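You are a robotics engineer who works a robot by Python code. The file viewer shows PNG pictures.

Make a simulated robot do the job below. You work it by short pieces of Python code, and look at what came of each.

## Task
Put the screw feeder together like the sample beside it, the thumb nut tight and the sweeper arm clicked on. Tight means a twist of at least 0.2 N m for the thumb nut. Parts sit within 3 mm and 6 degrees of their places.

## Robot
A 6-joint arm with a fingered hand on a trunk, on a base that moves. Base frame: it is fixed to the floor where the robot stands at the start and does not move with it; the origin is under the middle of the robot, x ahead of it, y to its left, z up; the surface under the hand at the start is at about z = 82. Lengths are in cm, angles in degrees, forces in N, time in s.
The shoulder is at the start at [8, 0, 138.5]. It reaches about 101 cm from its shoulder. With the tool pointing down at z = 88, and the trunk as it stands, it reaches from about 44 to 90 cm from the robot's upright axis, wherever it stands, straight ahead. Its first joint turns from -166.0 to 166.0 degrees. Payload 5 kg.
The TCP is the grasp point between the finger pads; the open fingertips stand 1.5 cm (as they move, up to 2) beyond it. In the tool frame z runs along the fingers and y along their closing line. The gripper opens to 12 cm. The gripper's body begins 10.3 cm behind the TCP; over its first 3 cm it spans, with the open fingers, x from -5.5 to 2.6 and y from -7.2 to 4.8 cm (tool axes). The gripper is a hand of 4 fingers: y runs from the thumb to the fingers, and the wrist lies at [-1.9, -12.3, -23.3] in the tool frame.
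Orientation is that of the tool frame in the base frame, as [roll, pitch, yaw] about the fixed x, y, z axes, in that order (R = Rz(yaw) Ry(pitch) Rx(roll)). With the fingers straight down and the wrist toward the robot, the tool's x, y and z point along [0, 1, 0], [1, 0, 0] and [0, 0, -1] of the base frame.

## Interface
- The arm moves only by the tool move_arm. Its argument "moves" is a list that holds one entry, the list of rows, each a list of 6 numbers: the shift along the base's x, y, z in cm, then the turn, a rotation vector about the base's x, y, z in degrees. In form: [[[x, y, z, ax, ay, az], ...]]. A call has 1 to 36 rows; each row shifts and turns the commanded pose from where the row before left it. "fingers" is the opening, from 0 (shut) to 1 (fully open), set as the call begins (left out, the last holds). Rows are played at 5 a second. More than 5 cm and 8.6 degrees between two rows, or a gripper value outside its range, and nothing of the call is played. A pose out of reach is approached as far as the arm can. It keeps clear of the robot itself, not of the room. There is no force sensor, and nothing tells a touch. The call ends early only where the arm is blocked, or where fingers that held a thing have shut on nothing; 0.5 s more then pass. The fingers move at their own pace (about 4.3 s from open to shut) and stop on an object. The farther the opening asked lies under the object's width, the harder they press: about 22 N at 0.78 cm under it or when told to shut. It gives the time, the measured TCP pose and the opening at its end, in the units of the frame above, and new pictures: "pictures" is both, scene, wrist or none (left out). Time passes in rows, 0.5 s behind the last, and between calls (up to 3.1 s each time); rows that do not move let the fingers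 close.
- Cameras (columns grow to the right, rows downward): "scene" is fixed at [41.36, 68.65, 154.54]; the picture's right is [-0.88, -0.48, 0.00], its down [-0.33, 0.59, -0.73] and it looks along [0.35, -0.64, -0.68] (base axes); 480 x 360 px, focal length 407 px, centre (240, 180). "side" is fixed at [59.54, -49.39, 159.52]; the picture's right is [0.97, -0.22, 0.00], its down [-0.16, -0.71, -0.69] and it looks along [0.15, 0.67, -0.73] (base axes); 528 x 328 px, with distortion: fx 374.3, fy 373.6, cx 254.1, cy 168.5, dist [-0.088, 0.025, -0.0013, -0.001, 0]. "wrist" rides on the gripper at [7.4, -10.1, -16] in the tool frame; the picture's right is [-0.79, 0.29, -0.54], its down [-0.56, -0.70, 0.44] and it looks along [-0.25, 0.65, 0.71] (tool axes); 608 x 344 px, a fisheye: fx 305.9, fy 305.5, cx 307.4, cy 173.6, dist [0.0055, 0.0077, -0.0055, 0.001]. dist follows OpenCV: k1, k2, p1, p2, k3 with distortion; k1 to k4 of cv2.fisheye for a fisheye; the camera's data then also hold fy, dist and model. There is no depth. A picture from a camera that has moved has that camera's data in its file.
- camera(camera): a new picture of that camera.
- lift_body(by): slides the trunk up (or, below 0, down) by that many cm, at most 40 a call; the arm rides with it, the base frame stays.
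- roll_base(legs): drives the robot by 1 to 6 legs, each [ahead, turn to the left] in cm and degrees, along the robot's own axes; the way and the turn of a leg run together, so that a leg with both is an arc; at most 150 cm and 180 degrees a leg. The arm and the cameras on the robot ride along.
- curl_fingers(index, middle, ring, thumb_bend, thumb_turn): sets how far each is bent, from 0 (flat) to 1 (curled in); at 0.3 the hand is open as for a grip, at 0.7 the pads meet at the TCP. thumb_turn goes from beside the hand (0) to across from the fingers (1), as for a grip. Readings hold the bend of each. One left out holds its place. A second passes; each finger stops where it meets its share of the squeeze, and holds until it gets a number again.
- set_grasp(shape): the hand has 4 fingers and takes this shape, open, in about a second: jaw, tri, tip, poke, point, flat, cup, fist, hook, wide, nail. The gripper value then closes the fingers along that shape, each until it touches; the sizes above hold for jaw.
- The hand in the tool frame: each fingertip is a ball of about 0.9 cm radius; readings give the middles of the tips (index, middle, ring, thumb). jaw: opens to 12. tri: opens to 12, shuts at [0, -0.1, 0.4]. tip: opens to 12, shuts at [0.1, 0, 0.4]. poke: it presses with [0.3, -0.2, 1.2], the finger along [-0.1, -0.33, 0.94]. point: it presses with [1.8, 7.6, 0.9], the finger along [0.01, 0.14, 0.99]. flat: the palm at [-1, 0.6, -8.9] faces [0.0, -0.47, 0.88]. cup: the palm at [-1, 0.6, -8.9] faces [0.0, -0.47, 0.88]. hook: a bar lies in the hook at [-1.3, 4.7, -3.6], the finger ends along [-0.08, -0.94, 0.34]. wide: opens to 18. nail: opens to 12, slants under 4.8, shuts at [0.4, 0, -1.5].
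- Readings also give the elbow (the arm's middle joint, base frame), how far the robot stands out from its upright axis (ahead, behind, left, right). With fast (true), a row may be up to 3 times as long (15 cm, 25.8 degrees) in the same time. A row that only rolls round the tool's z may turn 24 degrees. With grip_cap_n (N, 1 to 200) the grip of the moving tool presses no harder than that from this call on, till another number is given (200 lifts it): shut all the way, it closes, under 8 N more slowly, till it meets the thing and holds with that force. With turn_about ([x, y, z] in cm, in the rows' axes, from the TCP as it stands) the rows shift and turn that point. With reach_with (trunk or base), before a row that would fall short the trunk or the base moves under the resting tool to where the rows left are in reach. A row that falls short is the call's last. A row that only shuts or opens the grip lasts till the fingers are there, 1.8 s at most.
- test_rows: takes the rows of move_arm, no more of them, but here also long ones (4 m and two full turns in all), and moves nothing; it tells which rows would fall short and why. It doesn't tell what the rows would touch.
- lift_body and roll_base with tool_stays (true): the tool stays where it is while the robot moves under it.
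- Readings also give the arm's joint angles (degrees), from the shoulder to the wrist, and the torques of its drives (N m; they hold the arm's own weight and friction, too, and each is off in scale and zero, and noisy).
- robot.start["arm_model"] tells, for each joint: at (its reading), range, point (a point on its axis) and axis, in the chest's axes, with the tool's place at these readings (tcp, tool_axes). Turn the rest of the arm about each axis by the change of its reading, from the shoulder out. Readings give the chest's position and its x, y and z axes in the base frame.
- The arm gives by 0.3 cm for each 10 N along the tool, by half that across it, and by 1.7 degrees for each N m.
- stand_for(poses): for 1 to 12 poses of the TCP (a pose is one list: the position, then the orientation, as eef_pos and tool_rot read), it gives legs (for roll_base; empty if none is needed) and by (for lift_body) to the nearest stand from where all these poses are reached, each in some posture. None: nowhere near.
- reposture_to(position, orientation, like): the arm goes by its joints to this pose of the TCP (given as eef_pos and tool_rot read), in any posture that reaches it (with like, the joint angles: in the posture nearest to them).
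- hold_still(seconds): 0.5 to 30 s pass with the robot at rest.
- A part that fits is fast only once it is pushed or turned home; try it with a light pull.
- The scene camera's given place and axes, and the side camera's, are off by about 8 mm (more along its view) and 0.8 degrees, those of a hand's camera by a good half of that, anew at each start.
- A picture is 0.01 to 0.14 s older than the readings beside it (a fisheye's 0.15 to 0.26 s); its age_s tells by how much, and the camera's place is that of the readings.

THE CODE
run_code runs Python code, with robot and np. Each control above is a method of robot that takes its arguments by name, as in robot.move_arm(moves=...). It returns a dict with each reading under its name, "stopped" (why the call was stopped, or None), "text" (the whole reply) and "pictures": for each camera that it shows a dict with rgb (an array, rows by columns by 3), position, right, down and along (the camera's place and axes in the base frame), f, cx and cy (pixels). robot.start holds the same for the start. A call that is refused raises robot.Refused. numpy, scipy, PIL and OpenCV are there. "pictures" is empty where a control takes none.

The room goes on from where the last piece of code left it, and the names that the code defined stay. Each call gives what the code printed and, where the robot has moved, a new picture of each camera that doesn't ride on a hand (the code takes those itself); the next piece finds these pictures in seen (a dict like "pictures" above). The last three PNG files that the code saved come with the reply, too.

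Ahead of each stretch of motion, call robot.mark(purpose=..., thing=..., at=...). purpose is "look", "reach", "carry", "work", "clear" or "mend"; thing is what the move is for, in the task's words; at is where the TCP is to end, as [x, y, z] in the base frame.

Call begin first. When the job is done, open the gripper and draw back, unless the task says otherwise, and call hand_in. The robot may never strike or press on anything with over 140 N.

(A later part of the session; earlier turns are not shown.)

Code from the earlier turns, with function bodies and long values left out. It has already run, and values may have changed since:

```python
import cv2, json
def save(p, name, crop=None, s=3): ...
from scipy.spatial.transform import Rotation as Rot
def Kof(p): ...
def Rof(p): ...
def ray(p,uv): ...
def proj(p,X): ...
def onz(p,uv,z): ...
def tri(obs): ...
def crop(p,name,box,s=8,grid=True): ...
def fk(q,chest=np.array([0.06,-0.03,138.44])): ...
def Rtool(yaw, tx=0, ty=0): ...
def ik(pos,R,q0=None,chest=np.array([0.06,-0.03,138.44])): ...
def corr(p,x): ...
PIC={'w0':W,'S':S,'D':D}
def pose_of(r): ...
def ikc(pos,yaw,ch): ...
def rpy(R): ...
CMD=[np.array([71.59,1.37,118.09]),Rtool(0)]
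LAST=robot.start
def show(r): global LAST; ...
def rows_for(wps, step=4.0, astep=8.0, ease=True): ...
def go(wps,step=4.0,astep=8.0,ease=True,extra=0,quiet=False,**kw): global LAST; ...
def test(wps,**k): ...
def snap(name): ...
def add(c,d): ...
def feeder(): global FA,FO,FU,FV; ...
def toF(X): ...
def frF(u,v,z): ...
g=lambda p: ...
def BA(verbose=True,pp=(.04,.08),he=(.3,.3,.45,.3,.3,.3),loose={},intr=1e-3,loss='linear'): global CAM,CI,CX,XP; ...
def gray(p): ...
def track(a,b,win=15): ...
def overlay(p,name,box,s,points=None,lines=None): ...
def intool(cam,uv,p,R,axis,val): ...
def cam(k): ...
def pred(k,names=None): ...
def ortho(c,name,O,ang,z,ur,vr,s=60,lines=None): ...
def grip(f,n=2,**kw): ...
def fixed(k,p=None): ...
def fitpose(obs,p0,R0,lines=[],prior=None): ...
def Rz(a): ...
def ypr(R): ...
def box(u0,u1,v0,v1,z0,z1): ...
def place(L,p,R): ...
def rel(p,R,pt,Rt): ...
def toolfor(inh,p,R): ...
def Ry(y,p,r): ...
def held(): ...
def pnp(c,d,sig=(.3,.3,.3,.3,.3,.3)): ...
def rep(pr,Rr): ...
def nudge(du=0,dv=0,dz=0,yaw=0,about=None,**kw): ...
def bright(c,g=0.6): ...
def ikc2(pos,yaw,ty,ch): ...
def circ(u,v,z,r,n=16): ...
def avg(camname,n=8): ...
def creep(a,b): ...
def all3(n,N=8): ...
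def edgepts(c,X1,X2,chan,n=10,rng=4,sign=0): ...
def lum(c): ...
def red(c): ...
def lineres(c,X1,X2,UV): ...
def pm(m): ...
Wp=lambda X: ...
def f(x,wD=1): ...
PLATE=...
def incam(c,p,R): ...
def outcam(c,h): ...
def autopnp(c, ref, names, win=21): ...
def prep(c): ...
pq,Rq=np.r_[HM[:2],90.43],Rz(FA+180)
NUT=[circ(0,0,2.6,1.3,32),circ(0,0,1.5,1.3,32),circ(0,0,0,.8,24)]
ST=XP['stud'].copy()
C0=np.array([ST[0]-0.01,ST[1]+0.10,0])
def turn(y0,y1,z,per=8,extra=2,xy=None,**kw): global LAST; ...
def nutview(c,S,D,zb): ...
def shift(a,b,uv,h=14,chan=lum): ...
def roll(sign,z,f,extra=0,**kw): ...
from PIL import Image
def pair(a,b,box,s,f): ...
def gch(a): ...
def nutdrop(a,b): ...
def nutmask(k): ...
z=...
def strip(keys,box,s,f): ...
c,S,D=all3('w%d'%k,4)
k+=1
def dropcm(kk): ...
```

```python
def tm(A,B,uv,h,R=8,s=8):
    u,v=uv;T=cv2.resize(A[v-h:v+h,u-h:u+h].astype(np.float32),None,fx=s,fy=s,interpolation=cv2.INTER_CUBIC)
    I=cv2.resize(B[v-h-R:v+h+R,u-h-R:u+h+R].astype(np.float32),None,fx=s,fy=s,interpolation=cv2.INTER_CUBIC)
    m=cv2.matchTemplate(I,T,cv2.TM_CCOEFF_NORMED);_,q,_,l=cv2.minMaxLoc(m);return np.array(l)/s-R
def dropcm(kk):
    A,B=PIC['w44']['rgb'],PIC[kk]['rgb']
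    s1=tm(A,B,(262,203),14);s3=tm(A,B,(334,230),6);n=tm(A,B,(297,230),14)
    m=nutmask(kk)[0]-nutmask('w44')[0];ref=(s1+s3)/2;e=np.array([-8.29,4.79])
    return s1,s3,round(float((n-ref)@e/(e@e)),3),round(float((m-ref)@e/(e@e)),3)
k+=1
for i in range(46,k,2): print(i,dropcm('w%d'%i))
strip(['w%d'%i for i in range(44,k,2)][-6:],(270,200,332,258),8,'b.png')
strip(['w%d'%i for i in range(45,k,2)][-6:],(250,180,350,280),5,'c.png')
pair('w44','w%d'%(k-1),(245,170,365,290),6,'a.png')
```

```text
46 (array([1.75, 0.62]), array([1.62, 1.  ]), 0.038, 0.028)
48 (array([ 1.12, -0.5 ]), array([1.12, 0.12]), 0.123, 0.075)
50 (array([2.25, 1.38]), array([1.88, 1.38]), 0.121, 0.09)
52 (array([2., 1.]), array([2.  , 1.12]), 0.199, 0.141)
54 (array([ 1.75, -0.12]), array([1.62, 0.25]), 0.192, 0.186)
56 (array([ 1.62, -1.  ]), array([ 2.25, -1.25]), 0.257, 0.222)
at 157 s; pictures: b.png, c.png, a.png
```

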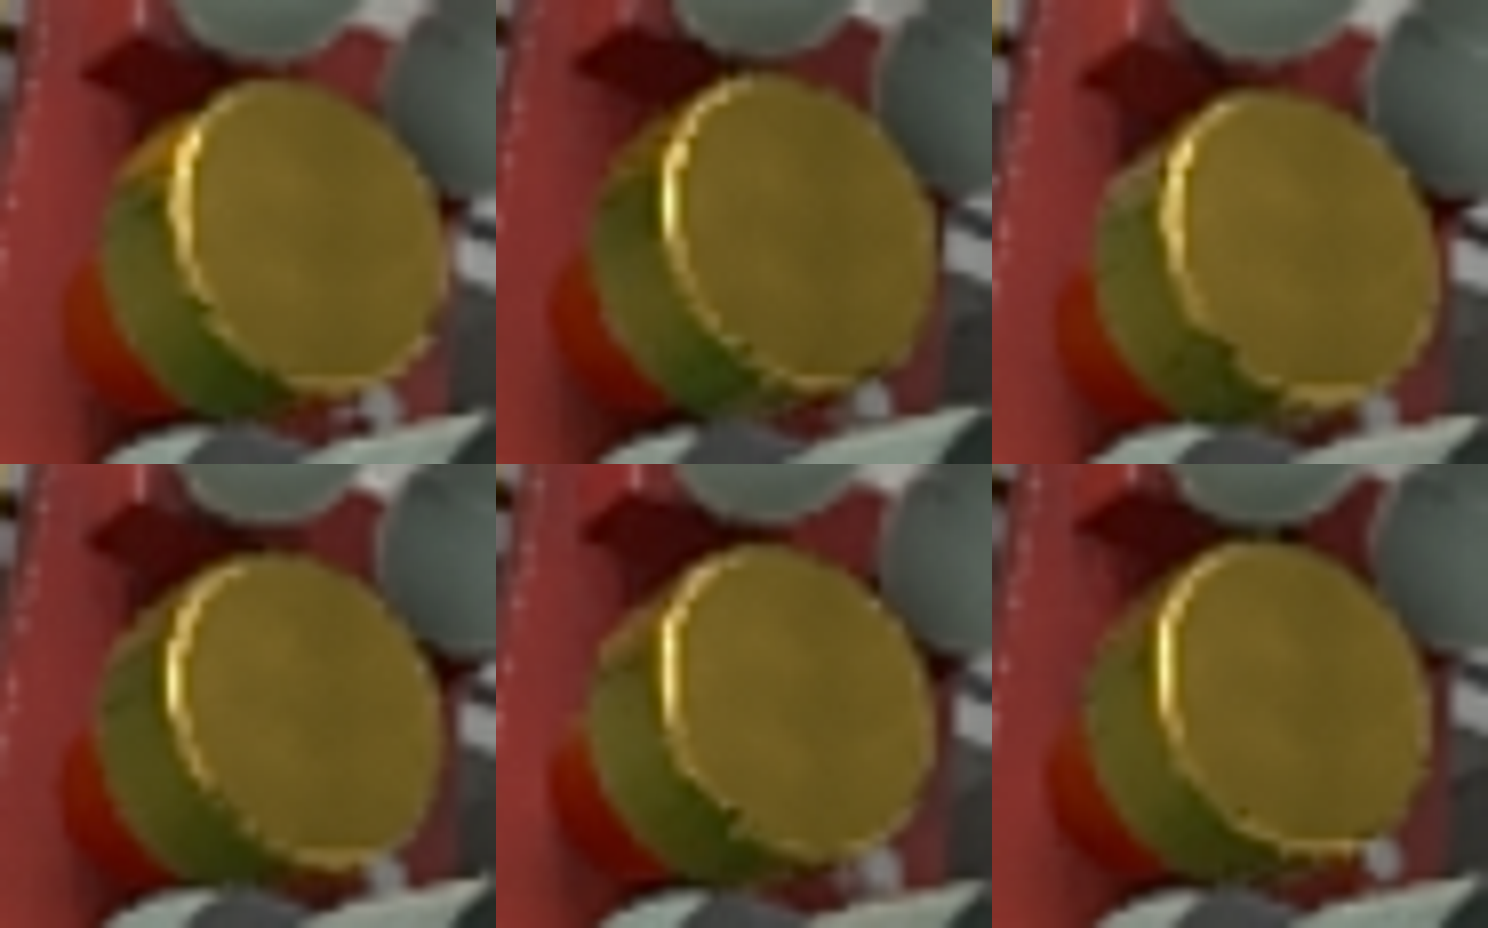

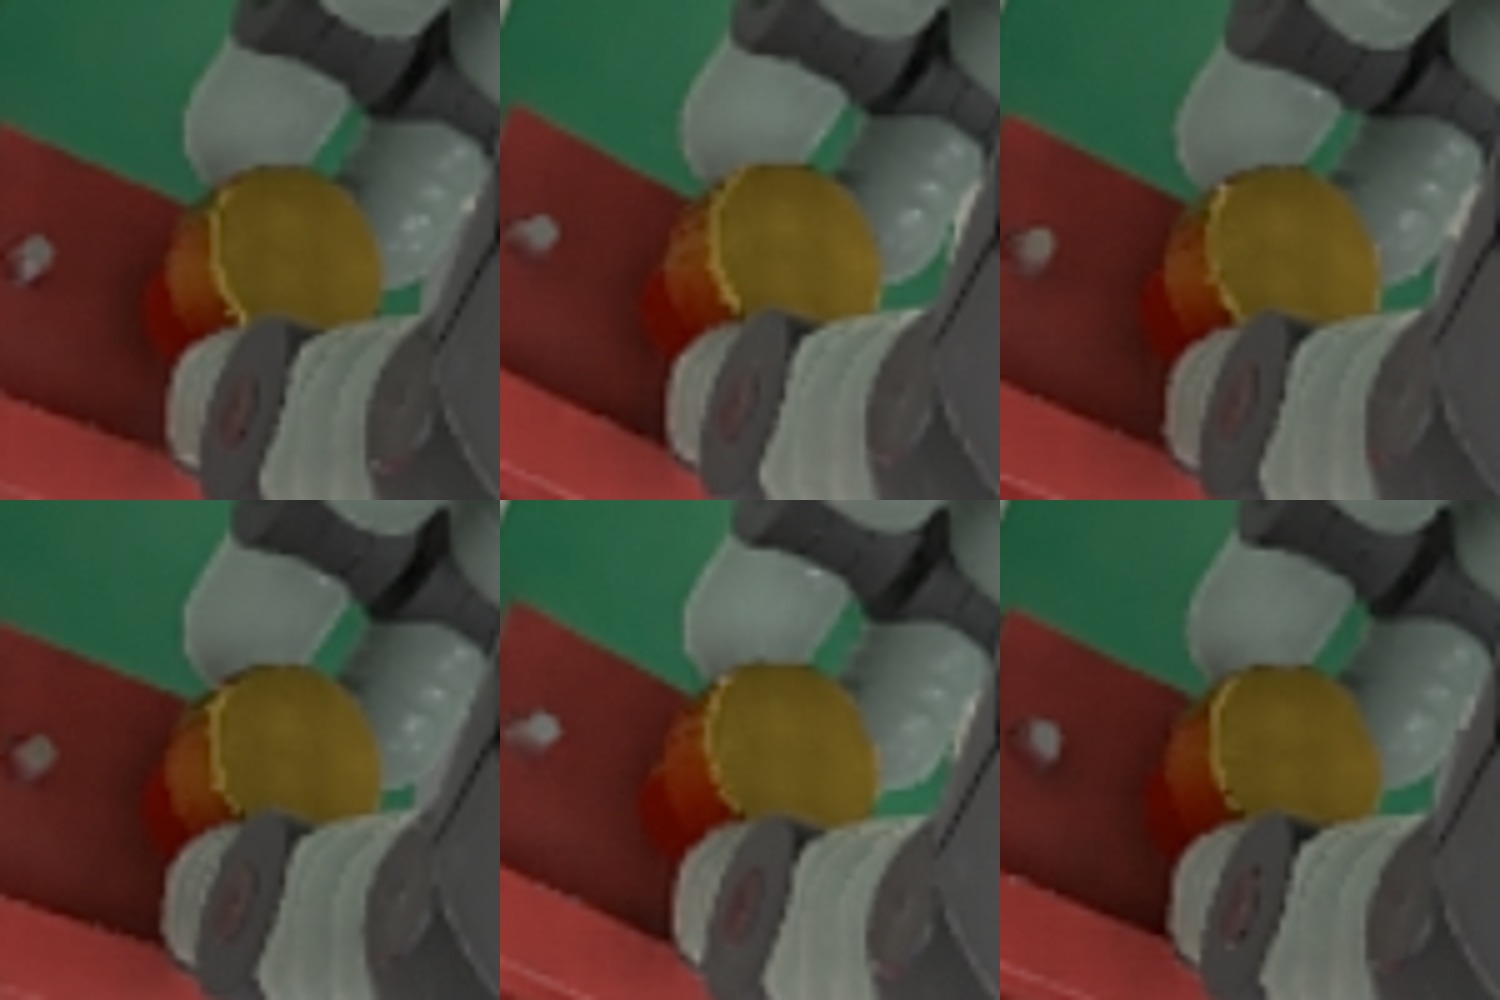

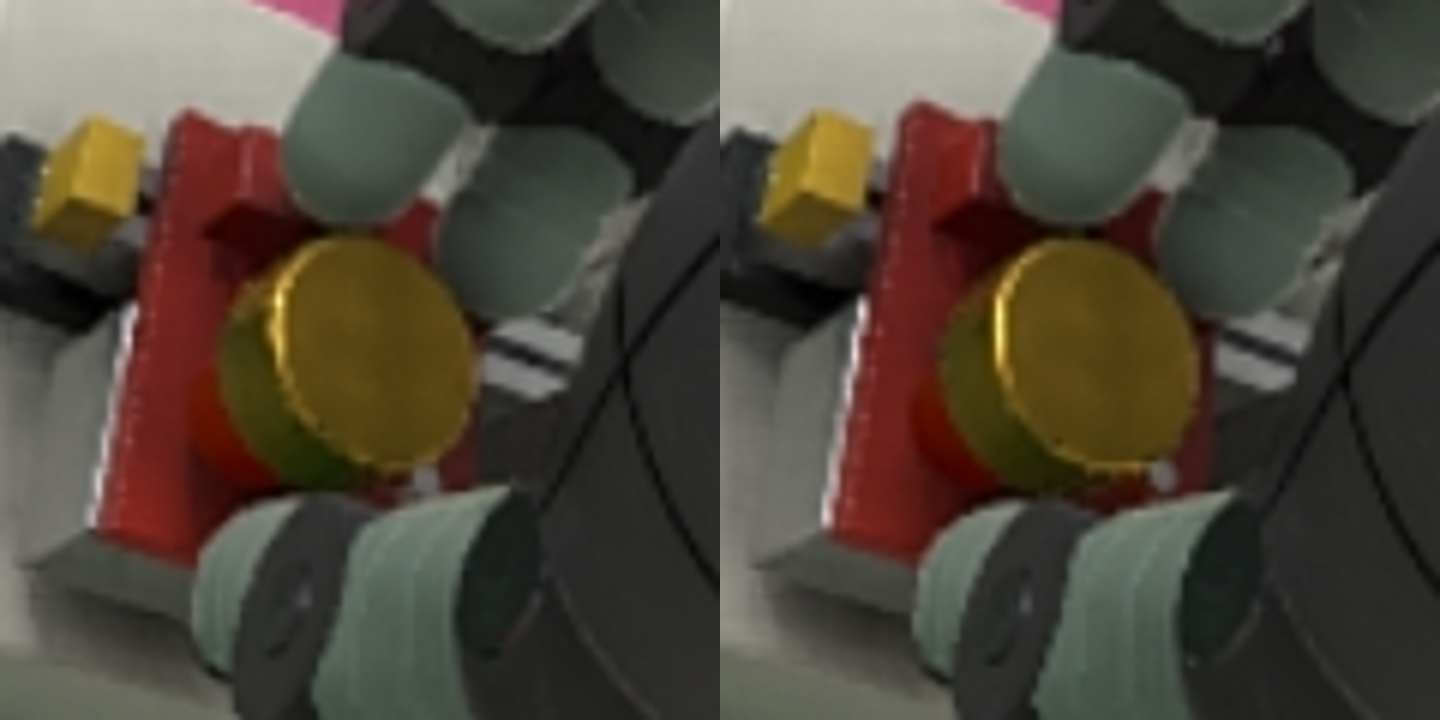

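```python
LOG=[]
def strokes(n,cap=16):
    global z,k
    for i in range(n):
        z=max(z-0.03,93.38)
        r=roll(-1,z,0.0,extra=1,grip_cap_n=cap);LOG.append(r)
        c,S,D=all3('w%d'%k,4);k+=1
        if r['stopped'] or r['joint torques'][6]>0.5: break
        r=roll(+1,z,0.28,extra=1)
        c,S,D=all3('w%d'%k,4);print('  drop',dropcm('w%d'%k));k+=1
    strip(['w%d'%i for i in range(44,k,2)][-6:],(270,200,332,258),8,'b.png')
    strip(['w%d'%i for i in range(45,k,2)][-6:],(250,180,350,280),5,'c.png')
robot.mark(purpose='work',thing='thumb nut',at=[C0[0],C0[1],93.4])
strokes(3)
```

```text
t 160.9 stop None pos [69.26 12.48 93.53] d [-0.21 -0.25  0.02] drot [ 0.03 -0.09  0.3 ] w 1.58
  q [-31.5, 10.1, 0.0, 95.1, -38.6, -108.8, 89.7] tq [0.45, 18.75, 1.04, 8.9, -1.47, 0.87, 0.33] bend [0.66, 0.67, 1.0, 0.63, 1.0] 
  tips [[1.21, 1.51, 0.5], [-1.24, 1.38, 0.38], [-3.44, -0.48, -7.77], [-0.13, -1.99, 0.29]] chest [16.97, -0.06, 150.86]
t 165.2 stop None pos [69.56 12.67 93.67] d [ 0.09 -0.06  0.16] drot [ 0.23 -0.34  0.2 ] w 3.3
  q [-1.9, 18.3, 0.0, 84.0, 37.8, -110.4, -97.4] tq [-0.68, 19.28, 0.69, 7.62, 0.96, -0.46, 0.13] bend [0.59, 0.59, 0.95, 0.59, 1.0] 
  tips [[1.28, 2.5, 0.51], [-1.16, 2.61, 0.52], [-3.31, -0.78, -6.59], [0.03, -2.67, 0.36]] chest [17.0, -0.06, 150.86]
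  drop (array([ 2.12, -0.5 ]), array([ 2.38, -0.38]), 0.293, 0.274)
t 169.4 stop None pos [69.15 12.35 93.5 ] d [-0.32 -0.38  0.02] drot [-0.38 -0.14  0.5 ] w 1.37
  q [-31.6, 10.1, 0.0, 94.9, -39.0, -108.7, 89.4] tq [-0.25, 21.14, 0.77, 9.04, -1.45, 2.17, 0.7] bend [0.66, 0.69, 1.0, 0.64, 1.0] 
  tips [[1.22, 1.53, 0.54], [-1.22, 1.21, 0.29], [-3.33, -0.5, -7.8], [-0.91, -1.73, 0.15]] chest [16.83, -0.07, 151.02]
at 169 s; pictures: scene, side, b.png, c.png
```

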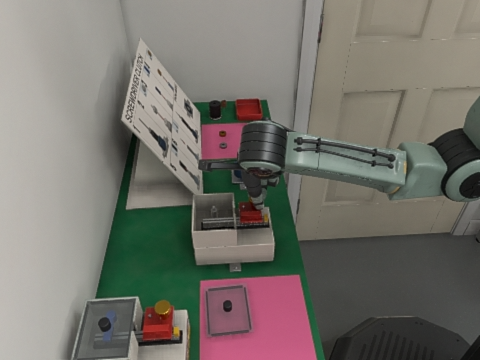

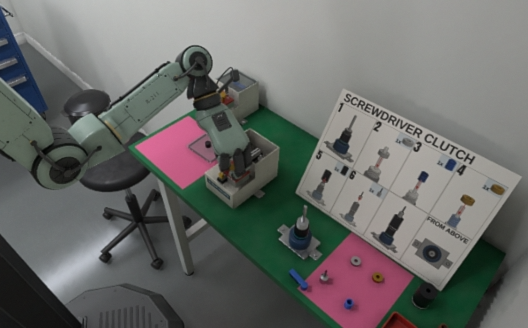

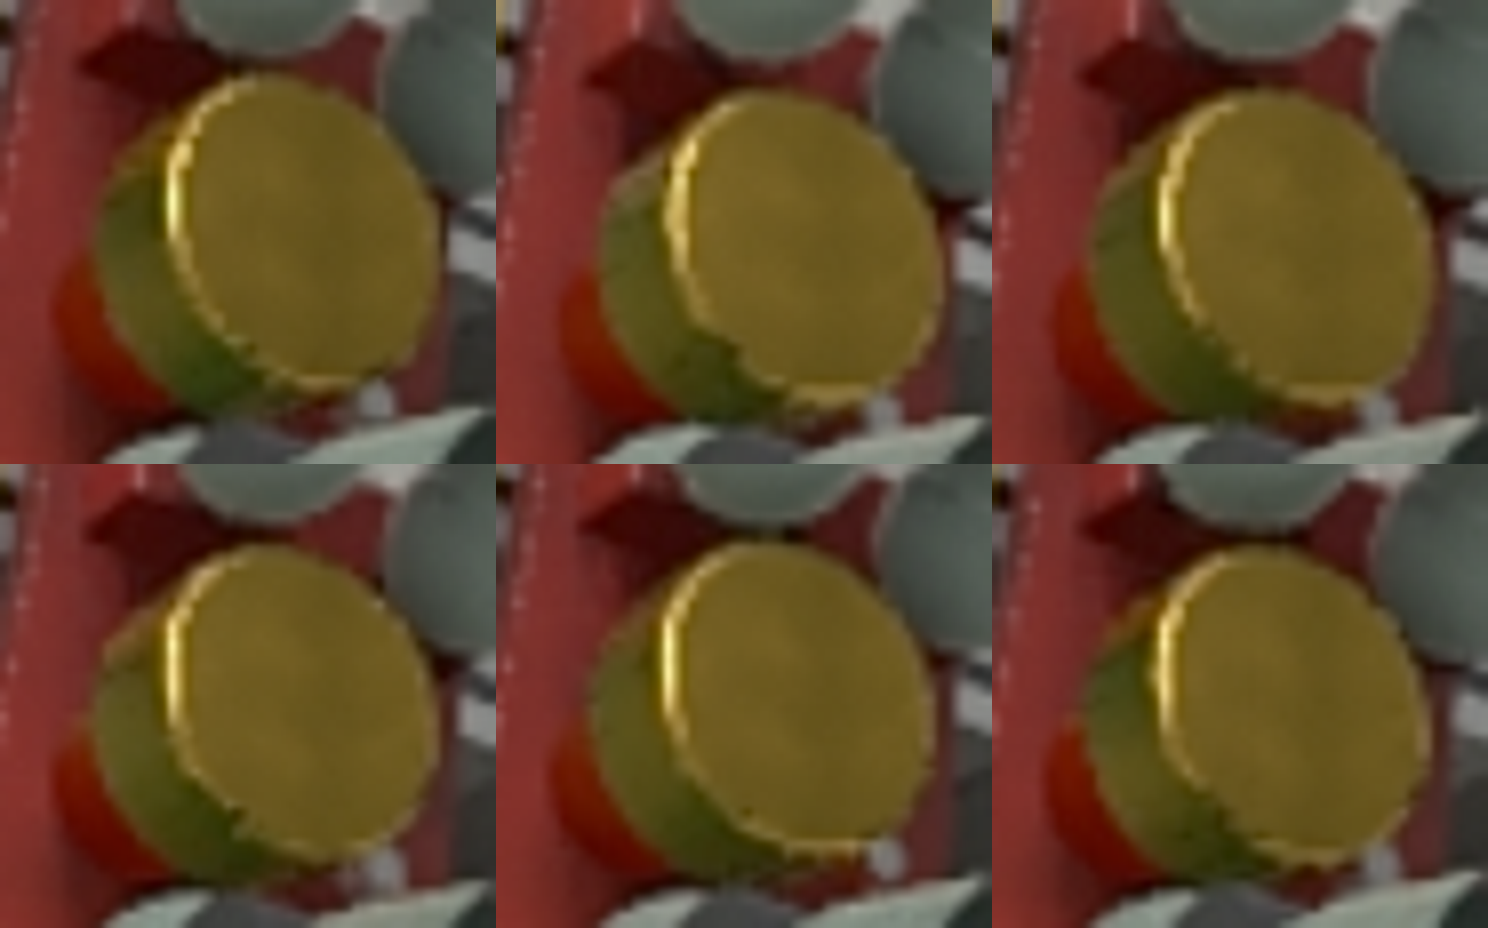

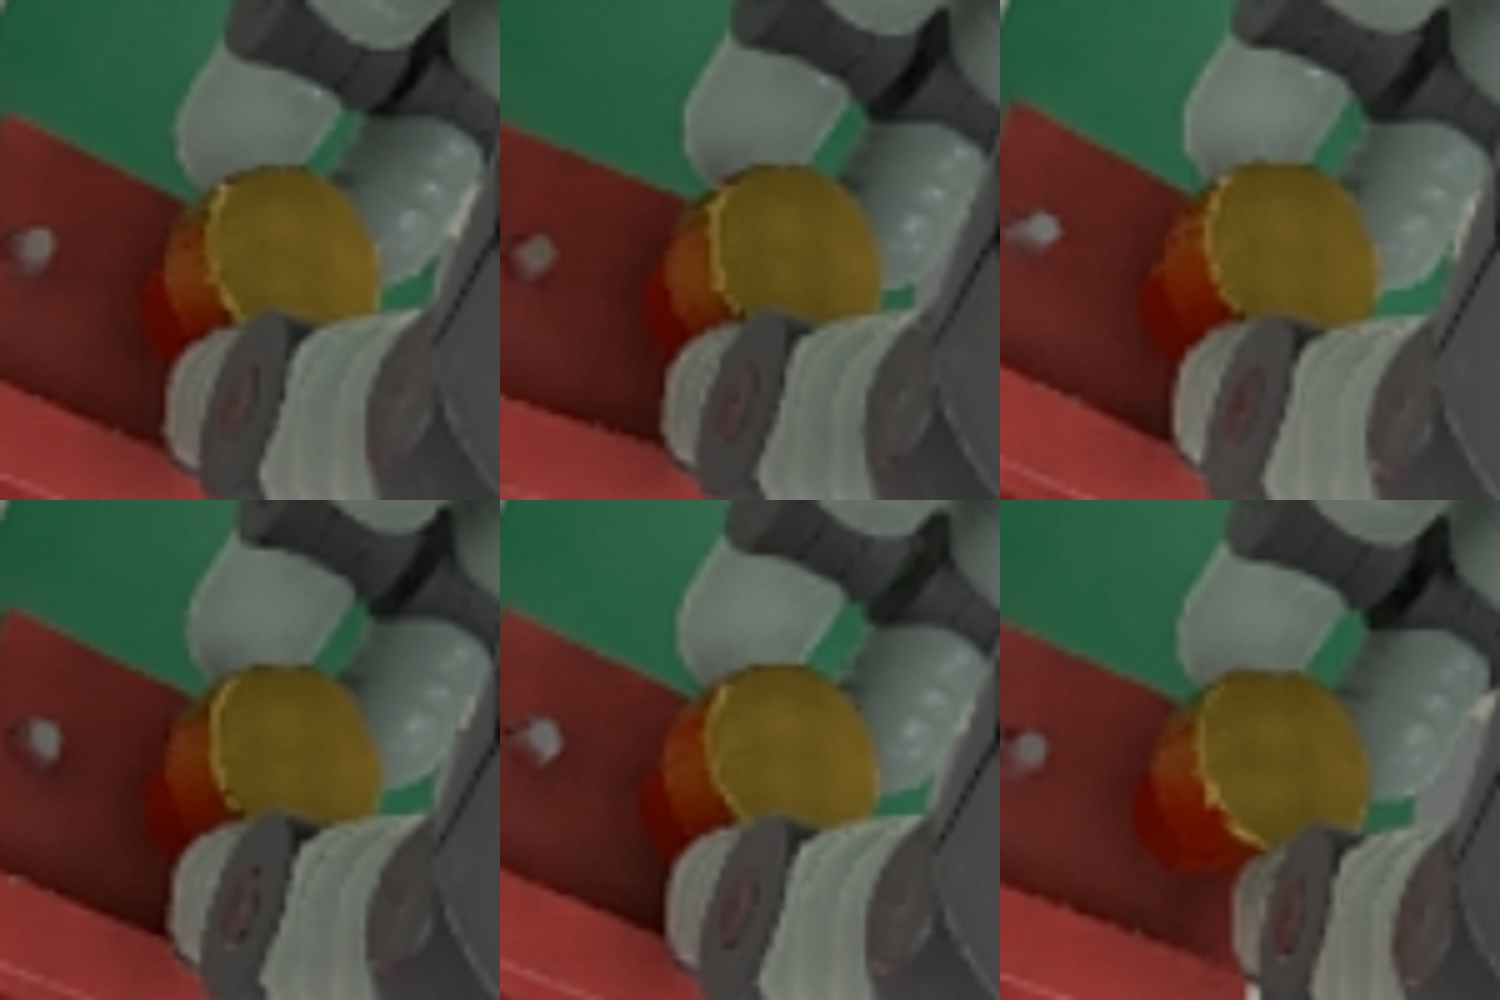

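```python
AM=robot.start['arm_model'];print(AM)
```

```text
{'at': [0.69, 46.08, 0.0, 106.26, 0.48, -115.17, -0.36], 'range': [[-164.0, 164.0], [-66.0, 124.0], [0.0, 0.0], [2.0, 147.0], [-164.0, 164.0], [-115.0, 115.0], [-172.0, 172.0]], 'point': [[7.98, 0.0, 10.51], [7.99, 0.0, 0.01], [16.78, -0.11, -8.46], [40.0, -0.39, -25.44], [48.47, -0.49, -17.6], [59.2, -0.62, 2.87], [63.43, -0.62, -2.71]], 'axis': [[0.0001, 0.0, -1.0], [-0.0121, -0.9999, 0.0], [0.0, 0.0, 0.0], [-0.0121, -0.9999, 0.0], [0.4641, -0.0056, 0.8858], [-0.0047, -1.0, -0.0039], [0.6043, 0.0002, -0.7967]], 'slides': [False, False, False, False, False, False, False], 'tcp': [71.56, 1.33, -20.39], 'tool_axes': [[-0.0003, 1.0, 0.0001], [1.0, 0.0003, 0.0032], [0.0032, 0.0001, -1.0]]}
at 169 s; pictures: none, as the robot has not moved
```

```python
def jac(q):
    P=[np.array(p,float) for p in AM['point']];A=[np.array(a,float) for a in AM['axis']];t=np.array(AM['tcp'],float)
    for i in range(7):
        if i==2: continue
        Q=Rot.from_rotvec(A[i]/np.linalg.norm(A[i])*np.radians(q[i]-AM['at'][i])).as_matrix()
        for j in range(i+1,7): P[j]=P[i]+Q@(P[j]-P[i]);A[j]=Q@A[j]
        t=P[i]+Q@(t-P[i])
    return np.array([np.r_[np.cross(A[i],(t-P[i])/100),A[i]] for i in range(7) if i!=2])
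def wrench(q,dt,pm=(15,15,15,.08,.08,1)):
    J=jac(q);dt=np.delete(np.array(dt),2);sg=np.array([.4,.6,.5,.2,.25,.055])
    H=(J/sg[:,None]).T@(J/sg[:,None])+np.diag(1/np.array(pm)**2.);C=np.linalg.inv(H)
    return C@(J/sg[:,None]).T@(dt/sg),np.sqrt(np.diag(C))
base=np.mean([[0.46,18.8,0.99,8.33,-1.61,1.26,0.32],[0.06,17.98,1.08,8.11,-1.47,1.45,0.31],[0.47,17.94,0.38,8.24,-1.52,1.17,0.29],[1.3,19.64,0.56,8.84,-2.16,1.22,0.44],[0.32,18.83,1.12,9.01,-1.48,1.92,0.34],[0.6,18.41,0.8,7.74,-1.7,1.43,0.42],[0.45,18.75,1.04,8.9,-1.47,0.87,0.33]],0)
print(np.round(jac(LAST['joint angles'])*100,1))
print(wrench(LAST['joint angles'],np.array(LAST['joint torques'])-base))
c=cam('w%d'%(k-1));nutview(c,S,D,90.9)
```

```text
[[  12.4  -44.3    0.     0.     0.  -100. ]
 [  49.    30.2   44.2   52.4  -85.2    0. ]
 [  15.5    9.5   33.3   52.4  -85.2    0. ]
 [  -8.9   20.7  -12.2   82.3   50.6   25.9]
 [  24.    10.     1.6   26.8  -74.7   60.8]
 [   4.5    0.     1.2   21.1  -57.   -79.4]]
(array([ 2.98,  2.92,  0.2 , -0.01, -0.  , -0.27]), array([0.97, 0.65, 1.18, 0.08, 0.08, 0.09]))
at 169 s; pictures: a.png, b.png, c.png
```

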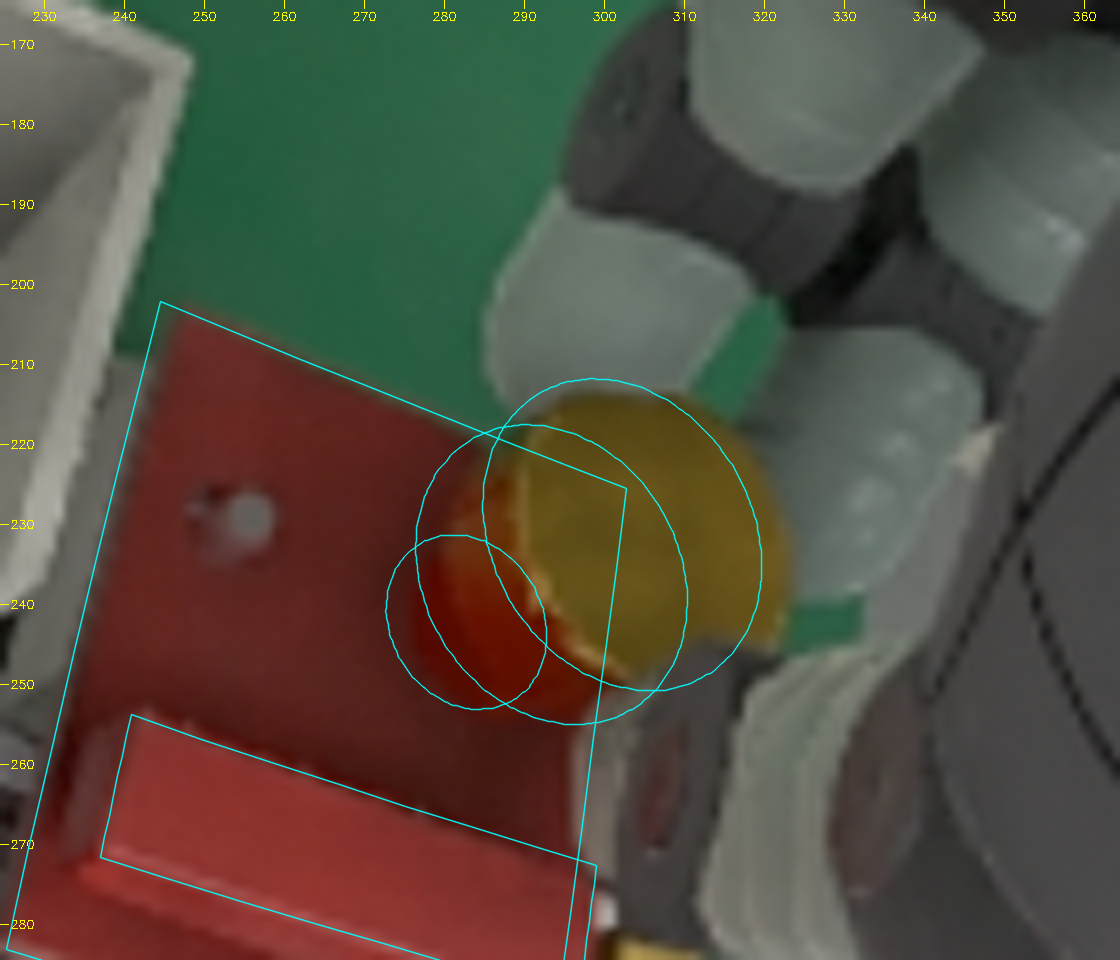

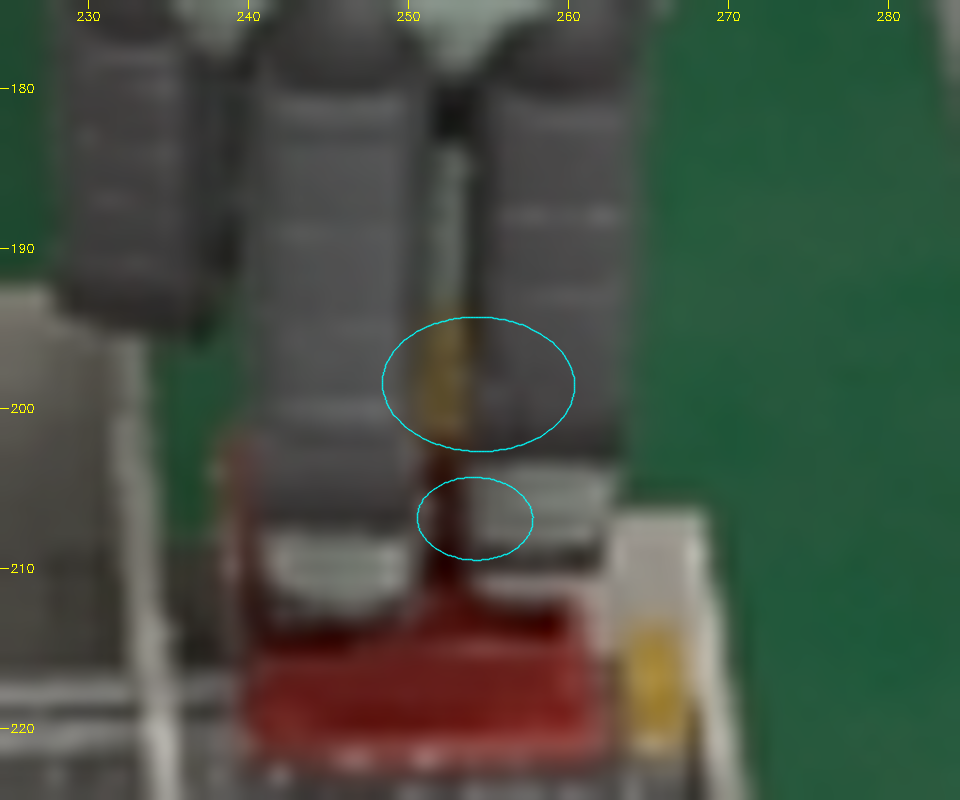

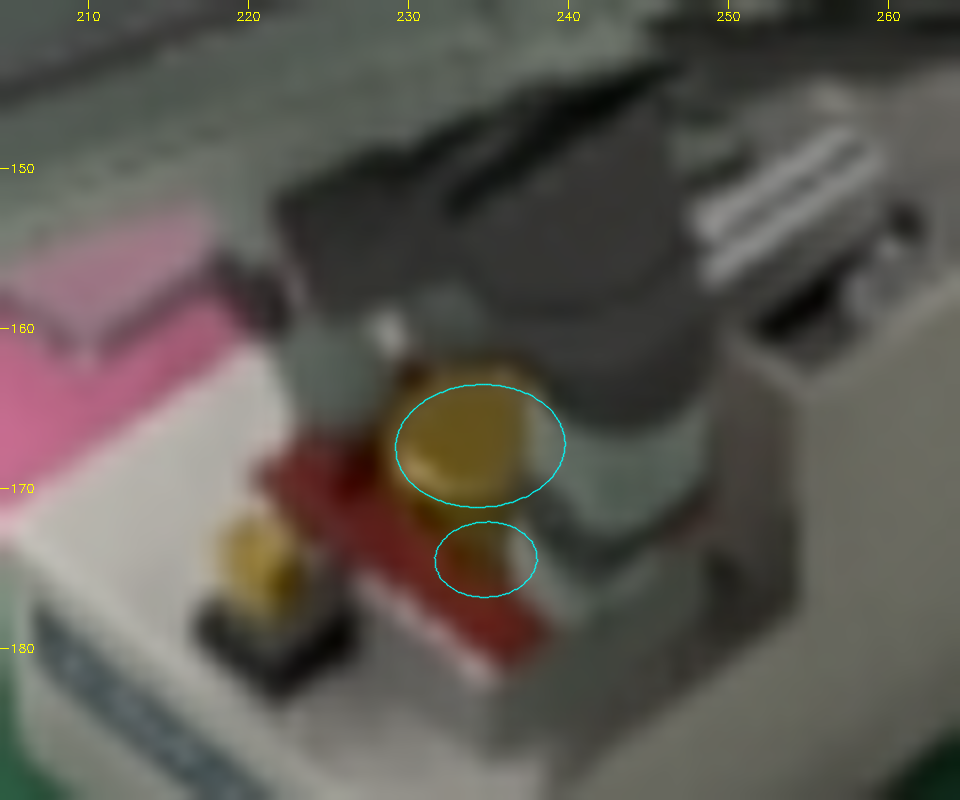

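```python
def rollp(prof,f,extra=0,**kw):
    rows=[[0.]*6]+[[0,0,0,0,0,float(a)] for a in prof]+[[0.]*6]*extra
    r=robot.move_arm(moves=[rows],fingers=f,**kw);CMD[1]=Rz(sum(prof))@CMD[1];show(r)
    if r['stopped']: print(r['text'])
    return r
r=rollp([8,22,22,8],0.28)
r=rollp([-6,-12,-12,-10,-8,-6,-4,-2],0.0,extra=1,grip_cap_n=200)
print(wrench(LAST['joint angles'],np.array(LAST['joint torques'])-base))
c,S,D=all3('w60');pair('w59','w60',(235,170,355,290),6,'a.png')
```

```text
t 172.1 stop None pos [69.48 12.68 93.55] d [ 0.01 -0.05  0.07] drot [-0.53 -0.11  0.  ] w 3.36
  q [-22.1, -4.0, 0.0, 111.8, -19.5, -76.0, 31.1] tq [0.71, 11.03, 0.83, 8.74, -0.76, 1.08, 0.09] bend [0.59, 0.59, 0.95, 0.58, 1.0] 
  tips [[1.22, 2.47, 0.47], [-1.02, 2.63, 0.56], [-3.3, -0.77, -6.59], [-0.01, -2.67, 0.3]] chest [17.04, 0.02, 150.94]
t 175.6 stop None pos [69.99 12.75 93.41] d [ 0.52  0.02 -0.07] drot [-0.31 -0.33  0.1 ] w 1.18
  q [-31.4, 10.9, 0.0, 94.1, -39.0, -108.5, 89.8] tq [-2.16, 10.31, 0.55, 6.22, -0.35, -3.81, -0.57] bend [0.71, 0.65, 1.0, 0.66, 0.97] 
  tips [[0.97, 0.62, 0.31], [-1.01, 1.56, 0.51], [-3.25, -0.5, -7.7], [1.08, -1.02, 0.01]] chest [17.28, 0.25, 150.93]
(array([-21.3 ,  -0.2 ,   4.23,  -0.01,   0.01,   0.01]), array([0.98, 0.65, 1.17, 0.08, 0.08, 0.09]))
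at 176 s; pictures: scene, side, a.png
```

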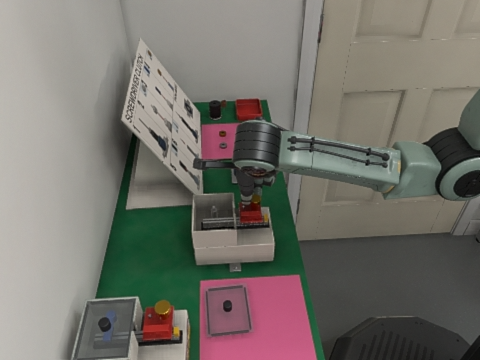

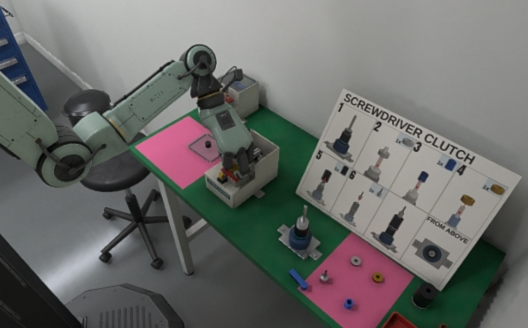

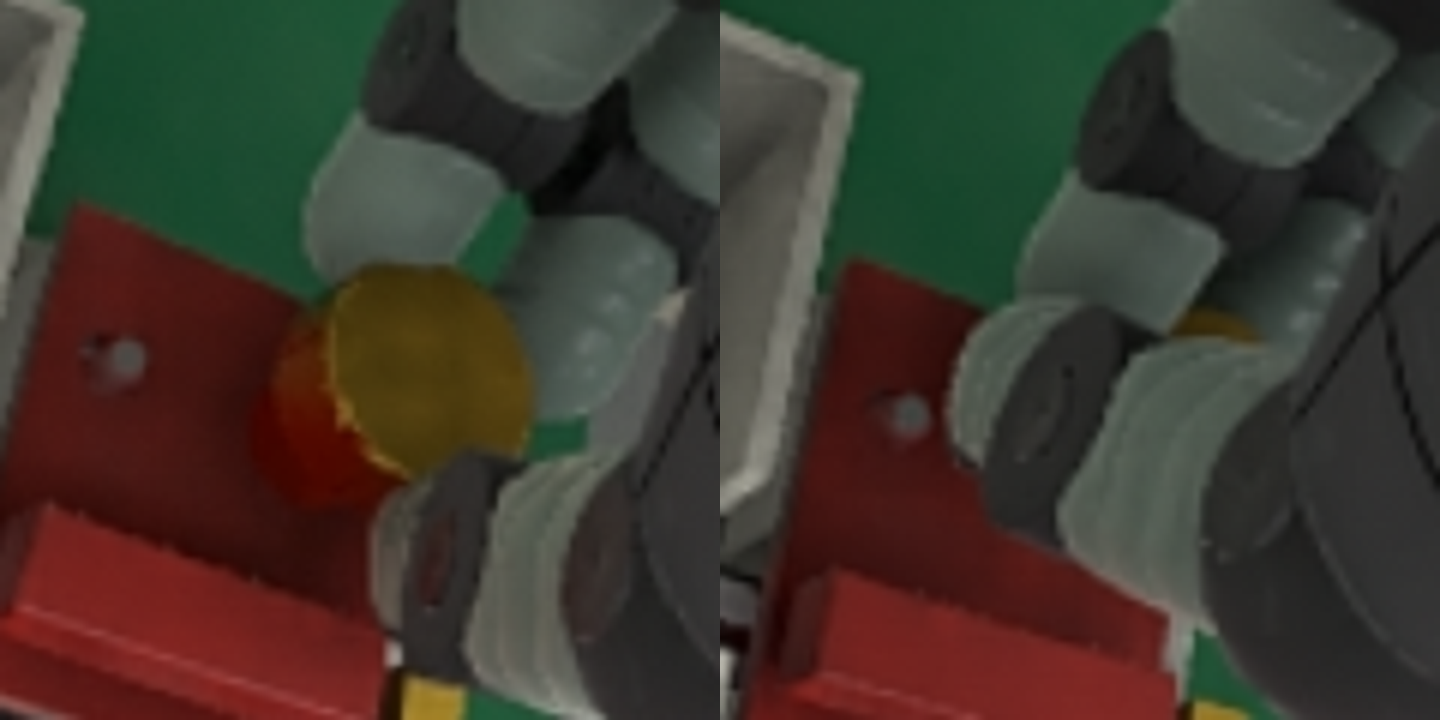

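```python
robot.mark(purpose='mend',thing='thumb nut',at=[C0[0],C0[1],93.48])
r=rollp([8,21,21,8],0.28,extra=2)
c,S,D=all3('w61');nutview(c,S,D,91.1)
print([ (np.round(np.ptp(l[:,0])/2,2),l[0,2]) for l in NUT], pq, [np.round(p,2) for p in PLATE[:2]])
```

```text
t 177.8 stop None pos [69.42 12.51 93.62] d [-0.05 -0.22  0.14] drot [-0.18  0.14  0.2 ] w 3.38
  q [-22.6, -3.8, 0.0, 111.7, -20.6, -77.0, 33.3] tq [-0.72, 10.91, 0.56, 9.12, -0.86, 1.07, 0.14] bend [0.59, 0.59, 0.95, 0.59, 1.0] 
  tips [[1.09, 2.59, 0.56], [-1.08, 2.57, 0.41], [-3.21, -0.72, -6.6], [0.03, -2.74, 0.47]] chest [17.01, -0.12, 150.99]
Traceback (most recent call last):
  File "code98", line 4, in <module>
    print([ (np.round(np.ptp(l[:,0])/2,2),l[0,2]) for l in NUT], pq, [np.round(p,2) for p in PLATE[:2]])
                             ~^^^^^
TypeError: list indices must be integers or slices, not tuple
at 178 s; pictures: scene, side, a.png, b.png, c.png
```

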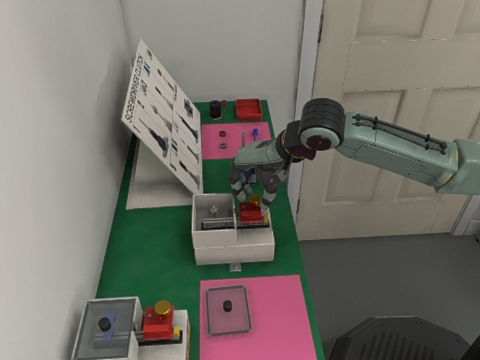

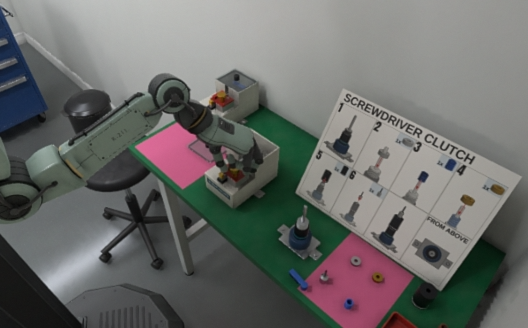

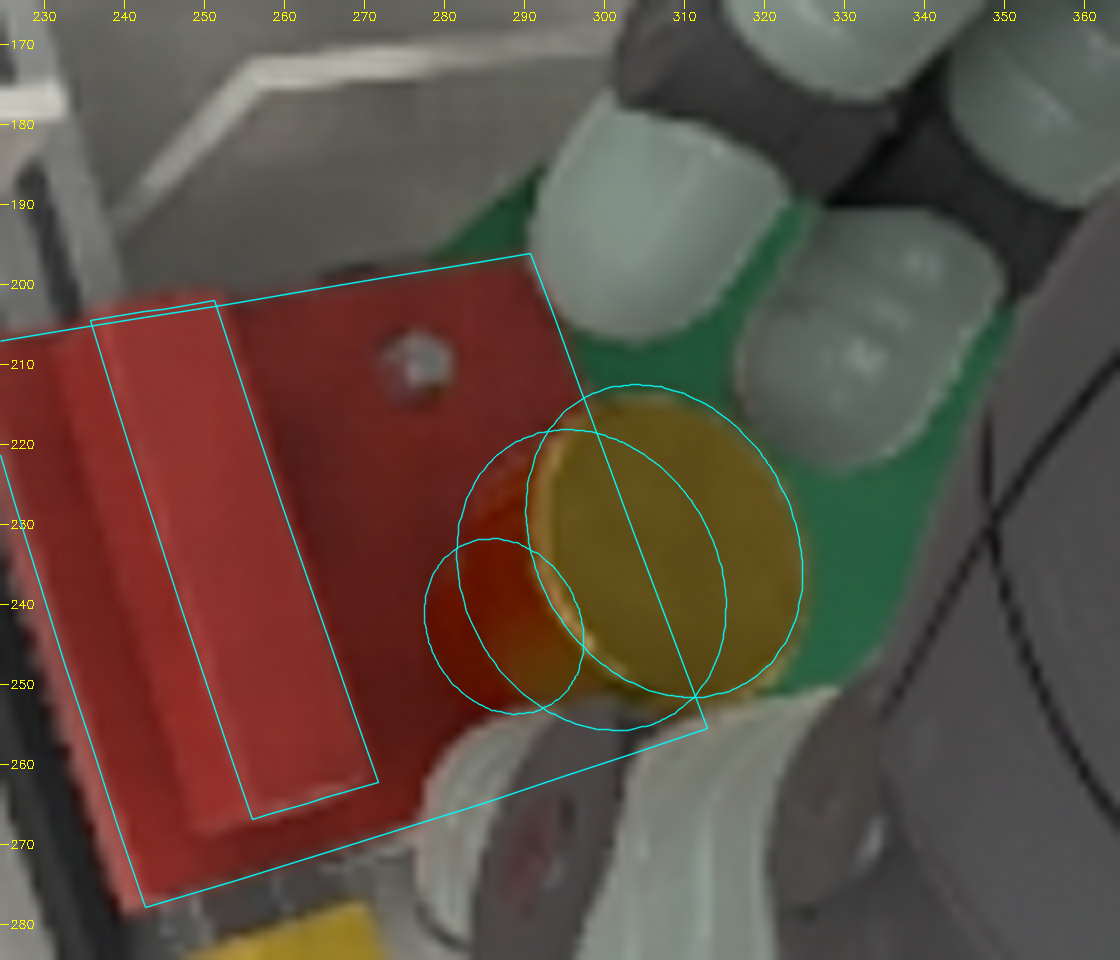

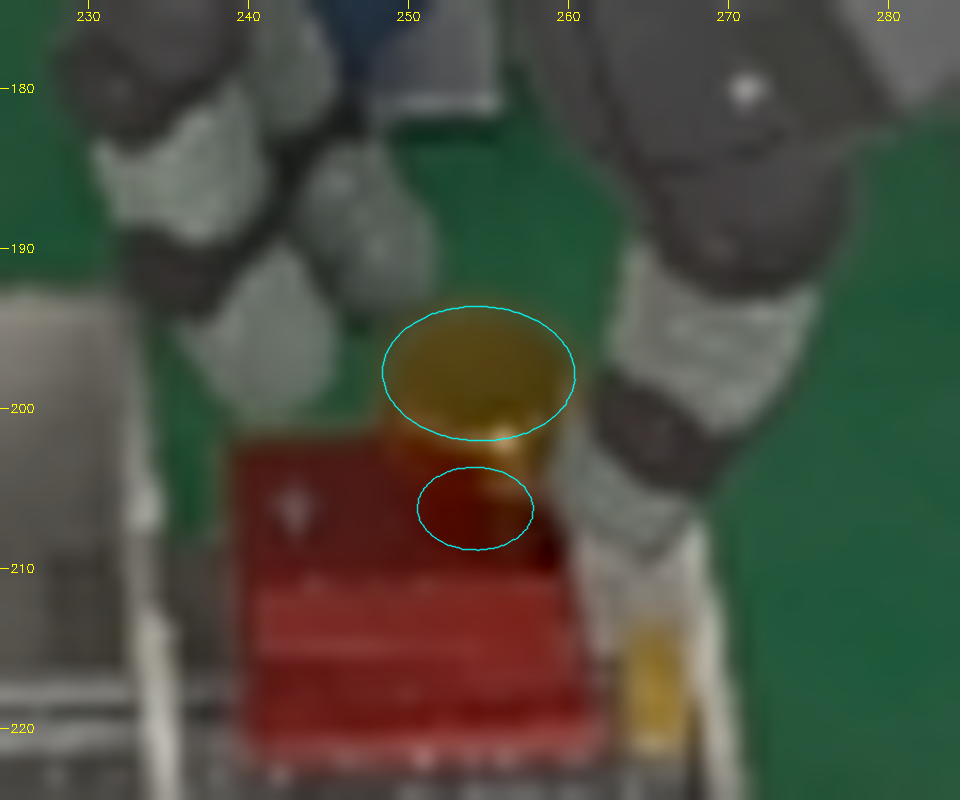

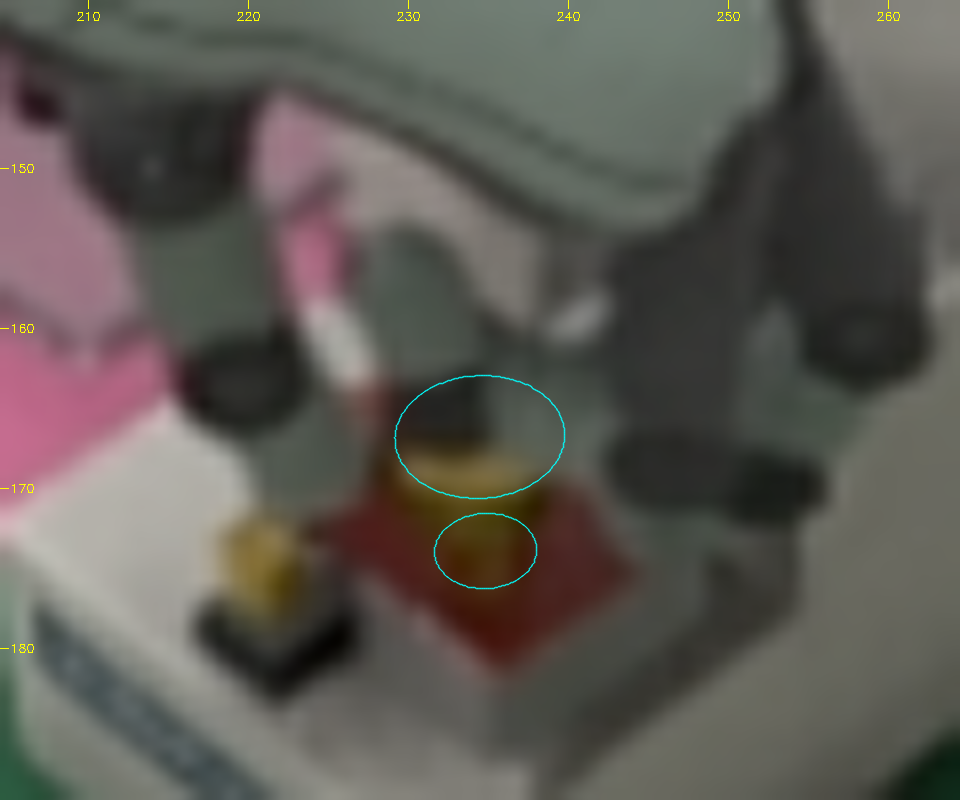

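```python
print([(np.round(np.ptp(np.array(l)[:,0])/2,2),np.array(l)[0,2]) for l in NUT], pq, [np.round(p,2) for p in PLATE[:2]])
for n_,v_ in XP.items(): print(n_,np.round(v_,2),np.round(toF(v_),2))
print(list(PIC.keys()))
```

```text
[(np.float64(1.3), np.float64(2.6)), (np.float64(1.3), np.float64(1.5)), (np.float64(0.8), np.float64(0.0))] [70.47 13.26 90.43] [array([[-2.14, -3.97,  0.45],
       [ 2.65, -3.97,  0.45],
       [ 2.65,  1.84,  0.45],
       [-2.14,  1.84,  0.45],
       [-2.14, -3.97,  0.45]]), array([[-1.88, -3.32,  1.45],
       [ 2.28, -3.32,  1.45],
       [ 2.28, -2.16,  1.45],
       [-1.88, -2.16,  1.45],
       [-1.88, -3.32,  1.45]])]
A [76.25 26.76 93.16] [ 8.93  5.49 93.16]
B [82.13 17.54 93.2 ] [ 8.92 -5.45 93.2 ]
C [74.58 12.71 93.17] [-0.04 -5.45 93.17]
D [68.74 21.9  93.15] [-0.02  5.44 93.15]
E [62.07 17.62 88.04] [-7.94  5.43 88.04]
F [67.93  8.51 88.03] [-7.91 -5.4  88.03]
railend [82.43  5.63 84.37] [  2.75 -15.65  84.37]
railyel [70.46 -0.89 84.97] [-10.85 -14.69  84.97]
nut [ 94.47 -16.34  84.81] [  1.06 -40.64  84.81]
washer [ 92.83 -12.93  82.95] [  1.51 -36.88  82.95]
lidknob [64.85 32.79 84.39] [ 2.57 16.71 84.39]
spindle [81.58 -4.67 96.51] [ -3.51 -23.87  96.51]
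matc [ 77.6  -16.11  82.21] [-13.03 -31.36  82.21]
hub [ 79.12 -16.25  83.57] [-11.83 -32.3   83.57]
armtip [ 77.24 -12.08  83.38] [-11.16 -27.77  83.38]
mat2 [55.61 18.39 82.2 ] [-12.97   9.56  82.2 ]
h1 [89.7  34.45 82.76] [24.4   4.72 82.76]
h2 [87.24 33.98 82.76] [22.08  5.65 82.76]
boardTL [ 97.74  18.63 108.4 ] [ 22.66 -12.94 108.4 ]
boardBL [85.04 10.18 82.71] [  7.41 -13.22  82.71]
blkFR [69.09 10.53 90.42] [-5.84 -4.33 90.42]
blkFL [67.48 12.99 90.41] [-5.88 -1.39 90.41]
blkBR [73.04 13.01 90.41] [-1.18 -4.37 90.41]
blkBL [71.49 15.52 90.4 ] [-1.14 -1.42 90.4 ]
key [74.34 19.03 88.78] [ 3.15  0.   88.78]
post [77.08 17.24 91.57] [ 4.49 -2.98 91.57]
stud [69.42 12.59 91.61] [-4.46 -2.77 91.61]
chBR [78.49 20.46 88.79] [ 7.42 -1.03 88.79]
chFL [64.86 14.22 88.75] [-7.43  1.06 88.75]
pin [71.53 13.9  91.2 ] [-1.98 -2.8  91.2 ]
chBL [77.39 22.2  88.76] [ 7.44  1.03 88.76]
chFR [65.99 12.44 88.76] [-7.43 -1.05 88.76]
slotL [71.21 18.05 93.17] [-0.01  0.86 93.17]
slotR [72.15 16.63 93.18] [ 0.02 -0.84 93.18]
spacer [77.05 17.22 90.55] [ 4.47 -2.98 90.55]
tabBL [79.28  1.2  82.46] [ -2.29 -17.69  82.46]
tabFL [77.31 -0.12 82.45] [ -4.66 -17.74  82.45]
cbBL [82.16  0.41 82.93] [ -0.29 -19.9   82.93]
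mat3 [104.79 -19.57  82.2 ] [  8.01 -48.92  82.2 ]
mat4 [ 86.92 -31.08  82.2 ] [-13.24 -48.99  82.2 ]
sE [63.81 48.15 88.03] [ 9.97 30.21 88.03]
sF [69.59 39.18 88.1 ] [10.01 19.54 88.1 ]
sC [76.29 43.47 93.12] [17.96 19.54 93.12]
sB [83.7  48.3  93.21] [26.8  19.62 93.21]
sD [70.6  52.74 93.09] [18.16 30.42 93.09]
snut [71.11 43.24 93.59] [13.48 22.14 93.59]
sknob [77.17 50.44 94.75] [22.46 24.94 94.75]
shub [78.91 47.95 91.93] [22.58 21.9  91.93]
stip [76.37 51.72 91.99] [22.47 26.45 91.99]
srFL [68.53 45.53 91.79] [12.54 25.46 91.79]
srFR [69.06 44.52 91.83] [12.44 24.32 91.83]
srBR [72.52 46.82 91.98] [16.59 24.4  91.98]
srBL [71.96 47.77 91.94] [16.63 25.5  91.94]
mat5 [73.4  29.57 82.2 ] [ 8.04  9.39 82.2 ]
spFR [70.81 40.91 90.8 ] [11.97 20.34 90.8 ]
spBR [74.83 43.59 91.05] [16.8  20.44 91.05]
['w0', 'S', 'D', 'w1', 'w2', 'w3', 'w4', 'w5', 'w6', 'w7', 'w8', 'w9', 'w10', 'w11', 'w12', 'w13', 'w14', 'w15', 'w16', 'w17', 'w18', 'w19', 'w20', 'w21', 'w22', 'w23', 'w24', 'w25', 'w26', 'w27', 'w28', 'w29', 'w30', 'w31', 'w32', 'w33', 'w34', 'w35', 'w36', 'w37', 'w38', 'w39', 'w40', 'w41', 'w42', 'w43', 'w44', 'w45', 'w46', 'w47', 'w48', 'w49', 'w50', 'w51', 'w52', 'w53', 'w54', 'w55', 'w56', 'w57', 'w58', 'w59', 'w60', 'w61']
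at 178 s; pictures: none, as the robot has not moved
```

```python
NM=['A','B','C','D','E','F','slotL','slotR','post','pin','blkFR','blkFL','chFL','chFR']
for kk,f in zip(['w58','w59','w61'],'abc'):
    c=cam(kk);overlay(bright(c,.8),f+'.png',(140,100,400,344),5,{n_:proj(c,XP[n_]) for n_ in NM},place(NUT[:1],np.r_[ST[:2],91.1],np.eye(3)))
```

```text
at 178 s; pictures: a.png, b.png, c.png
```

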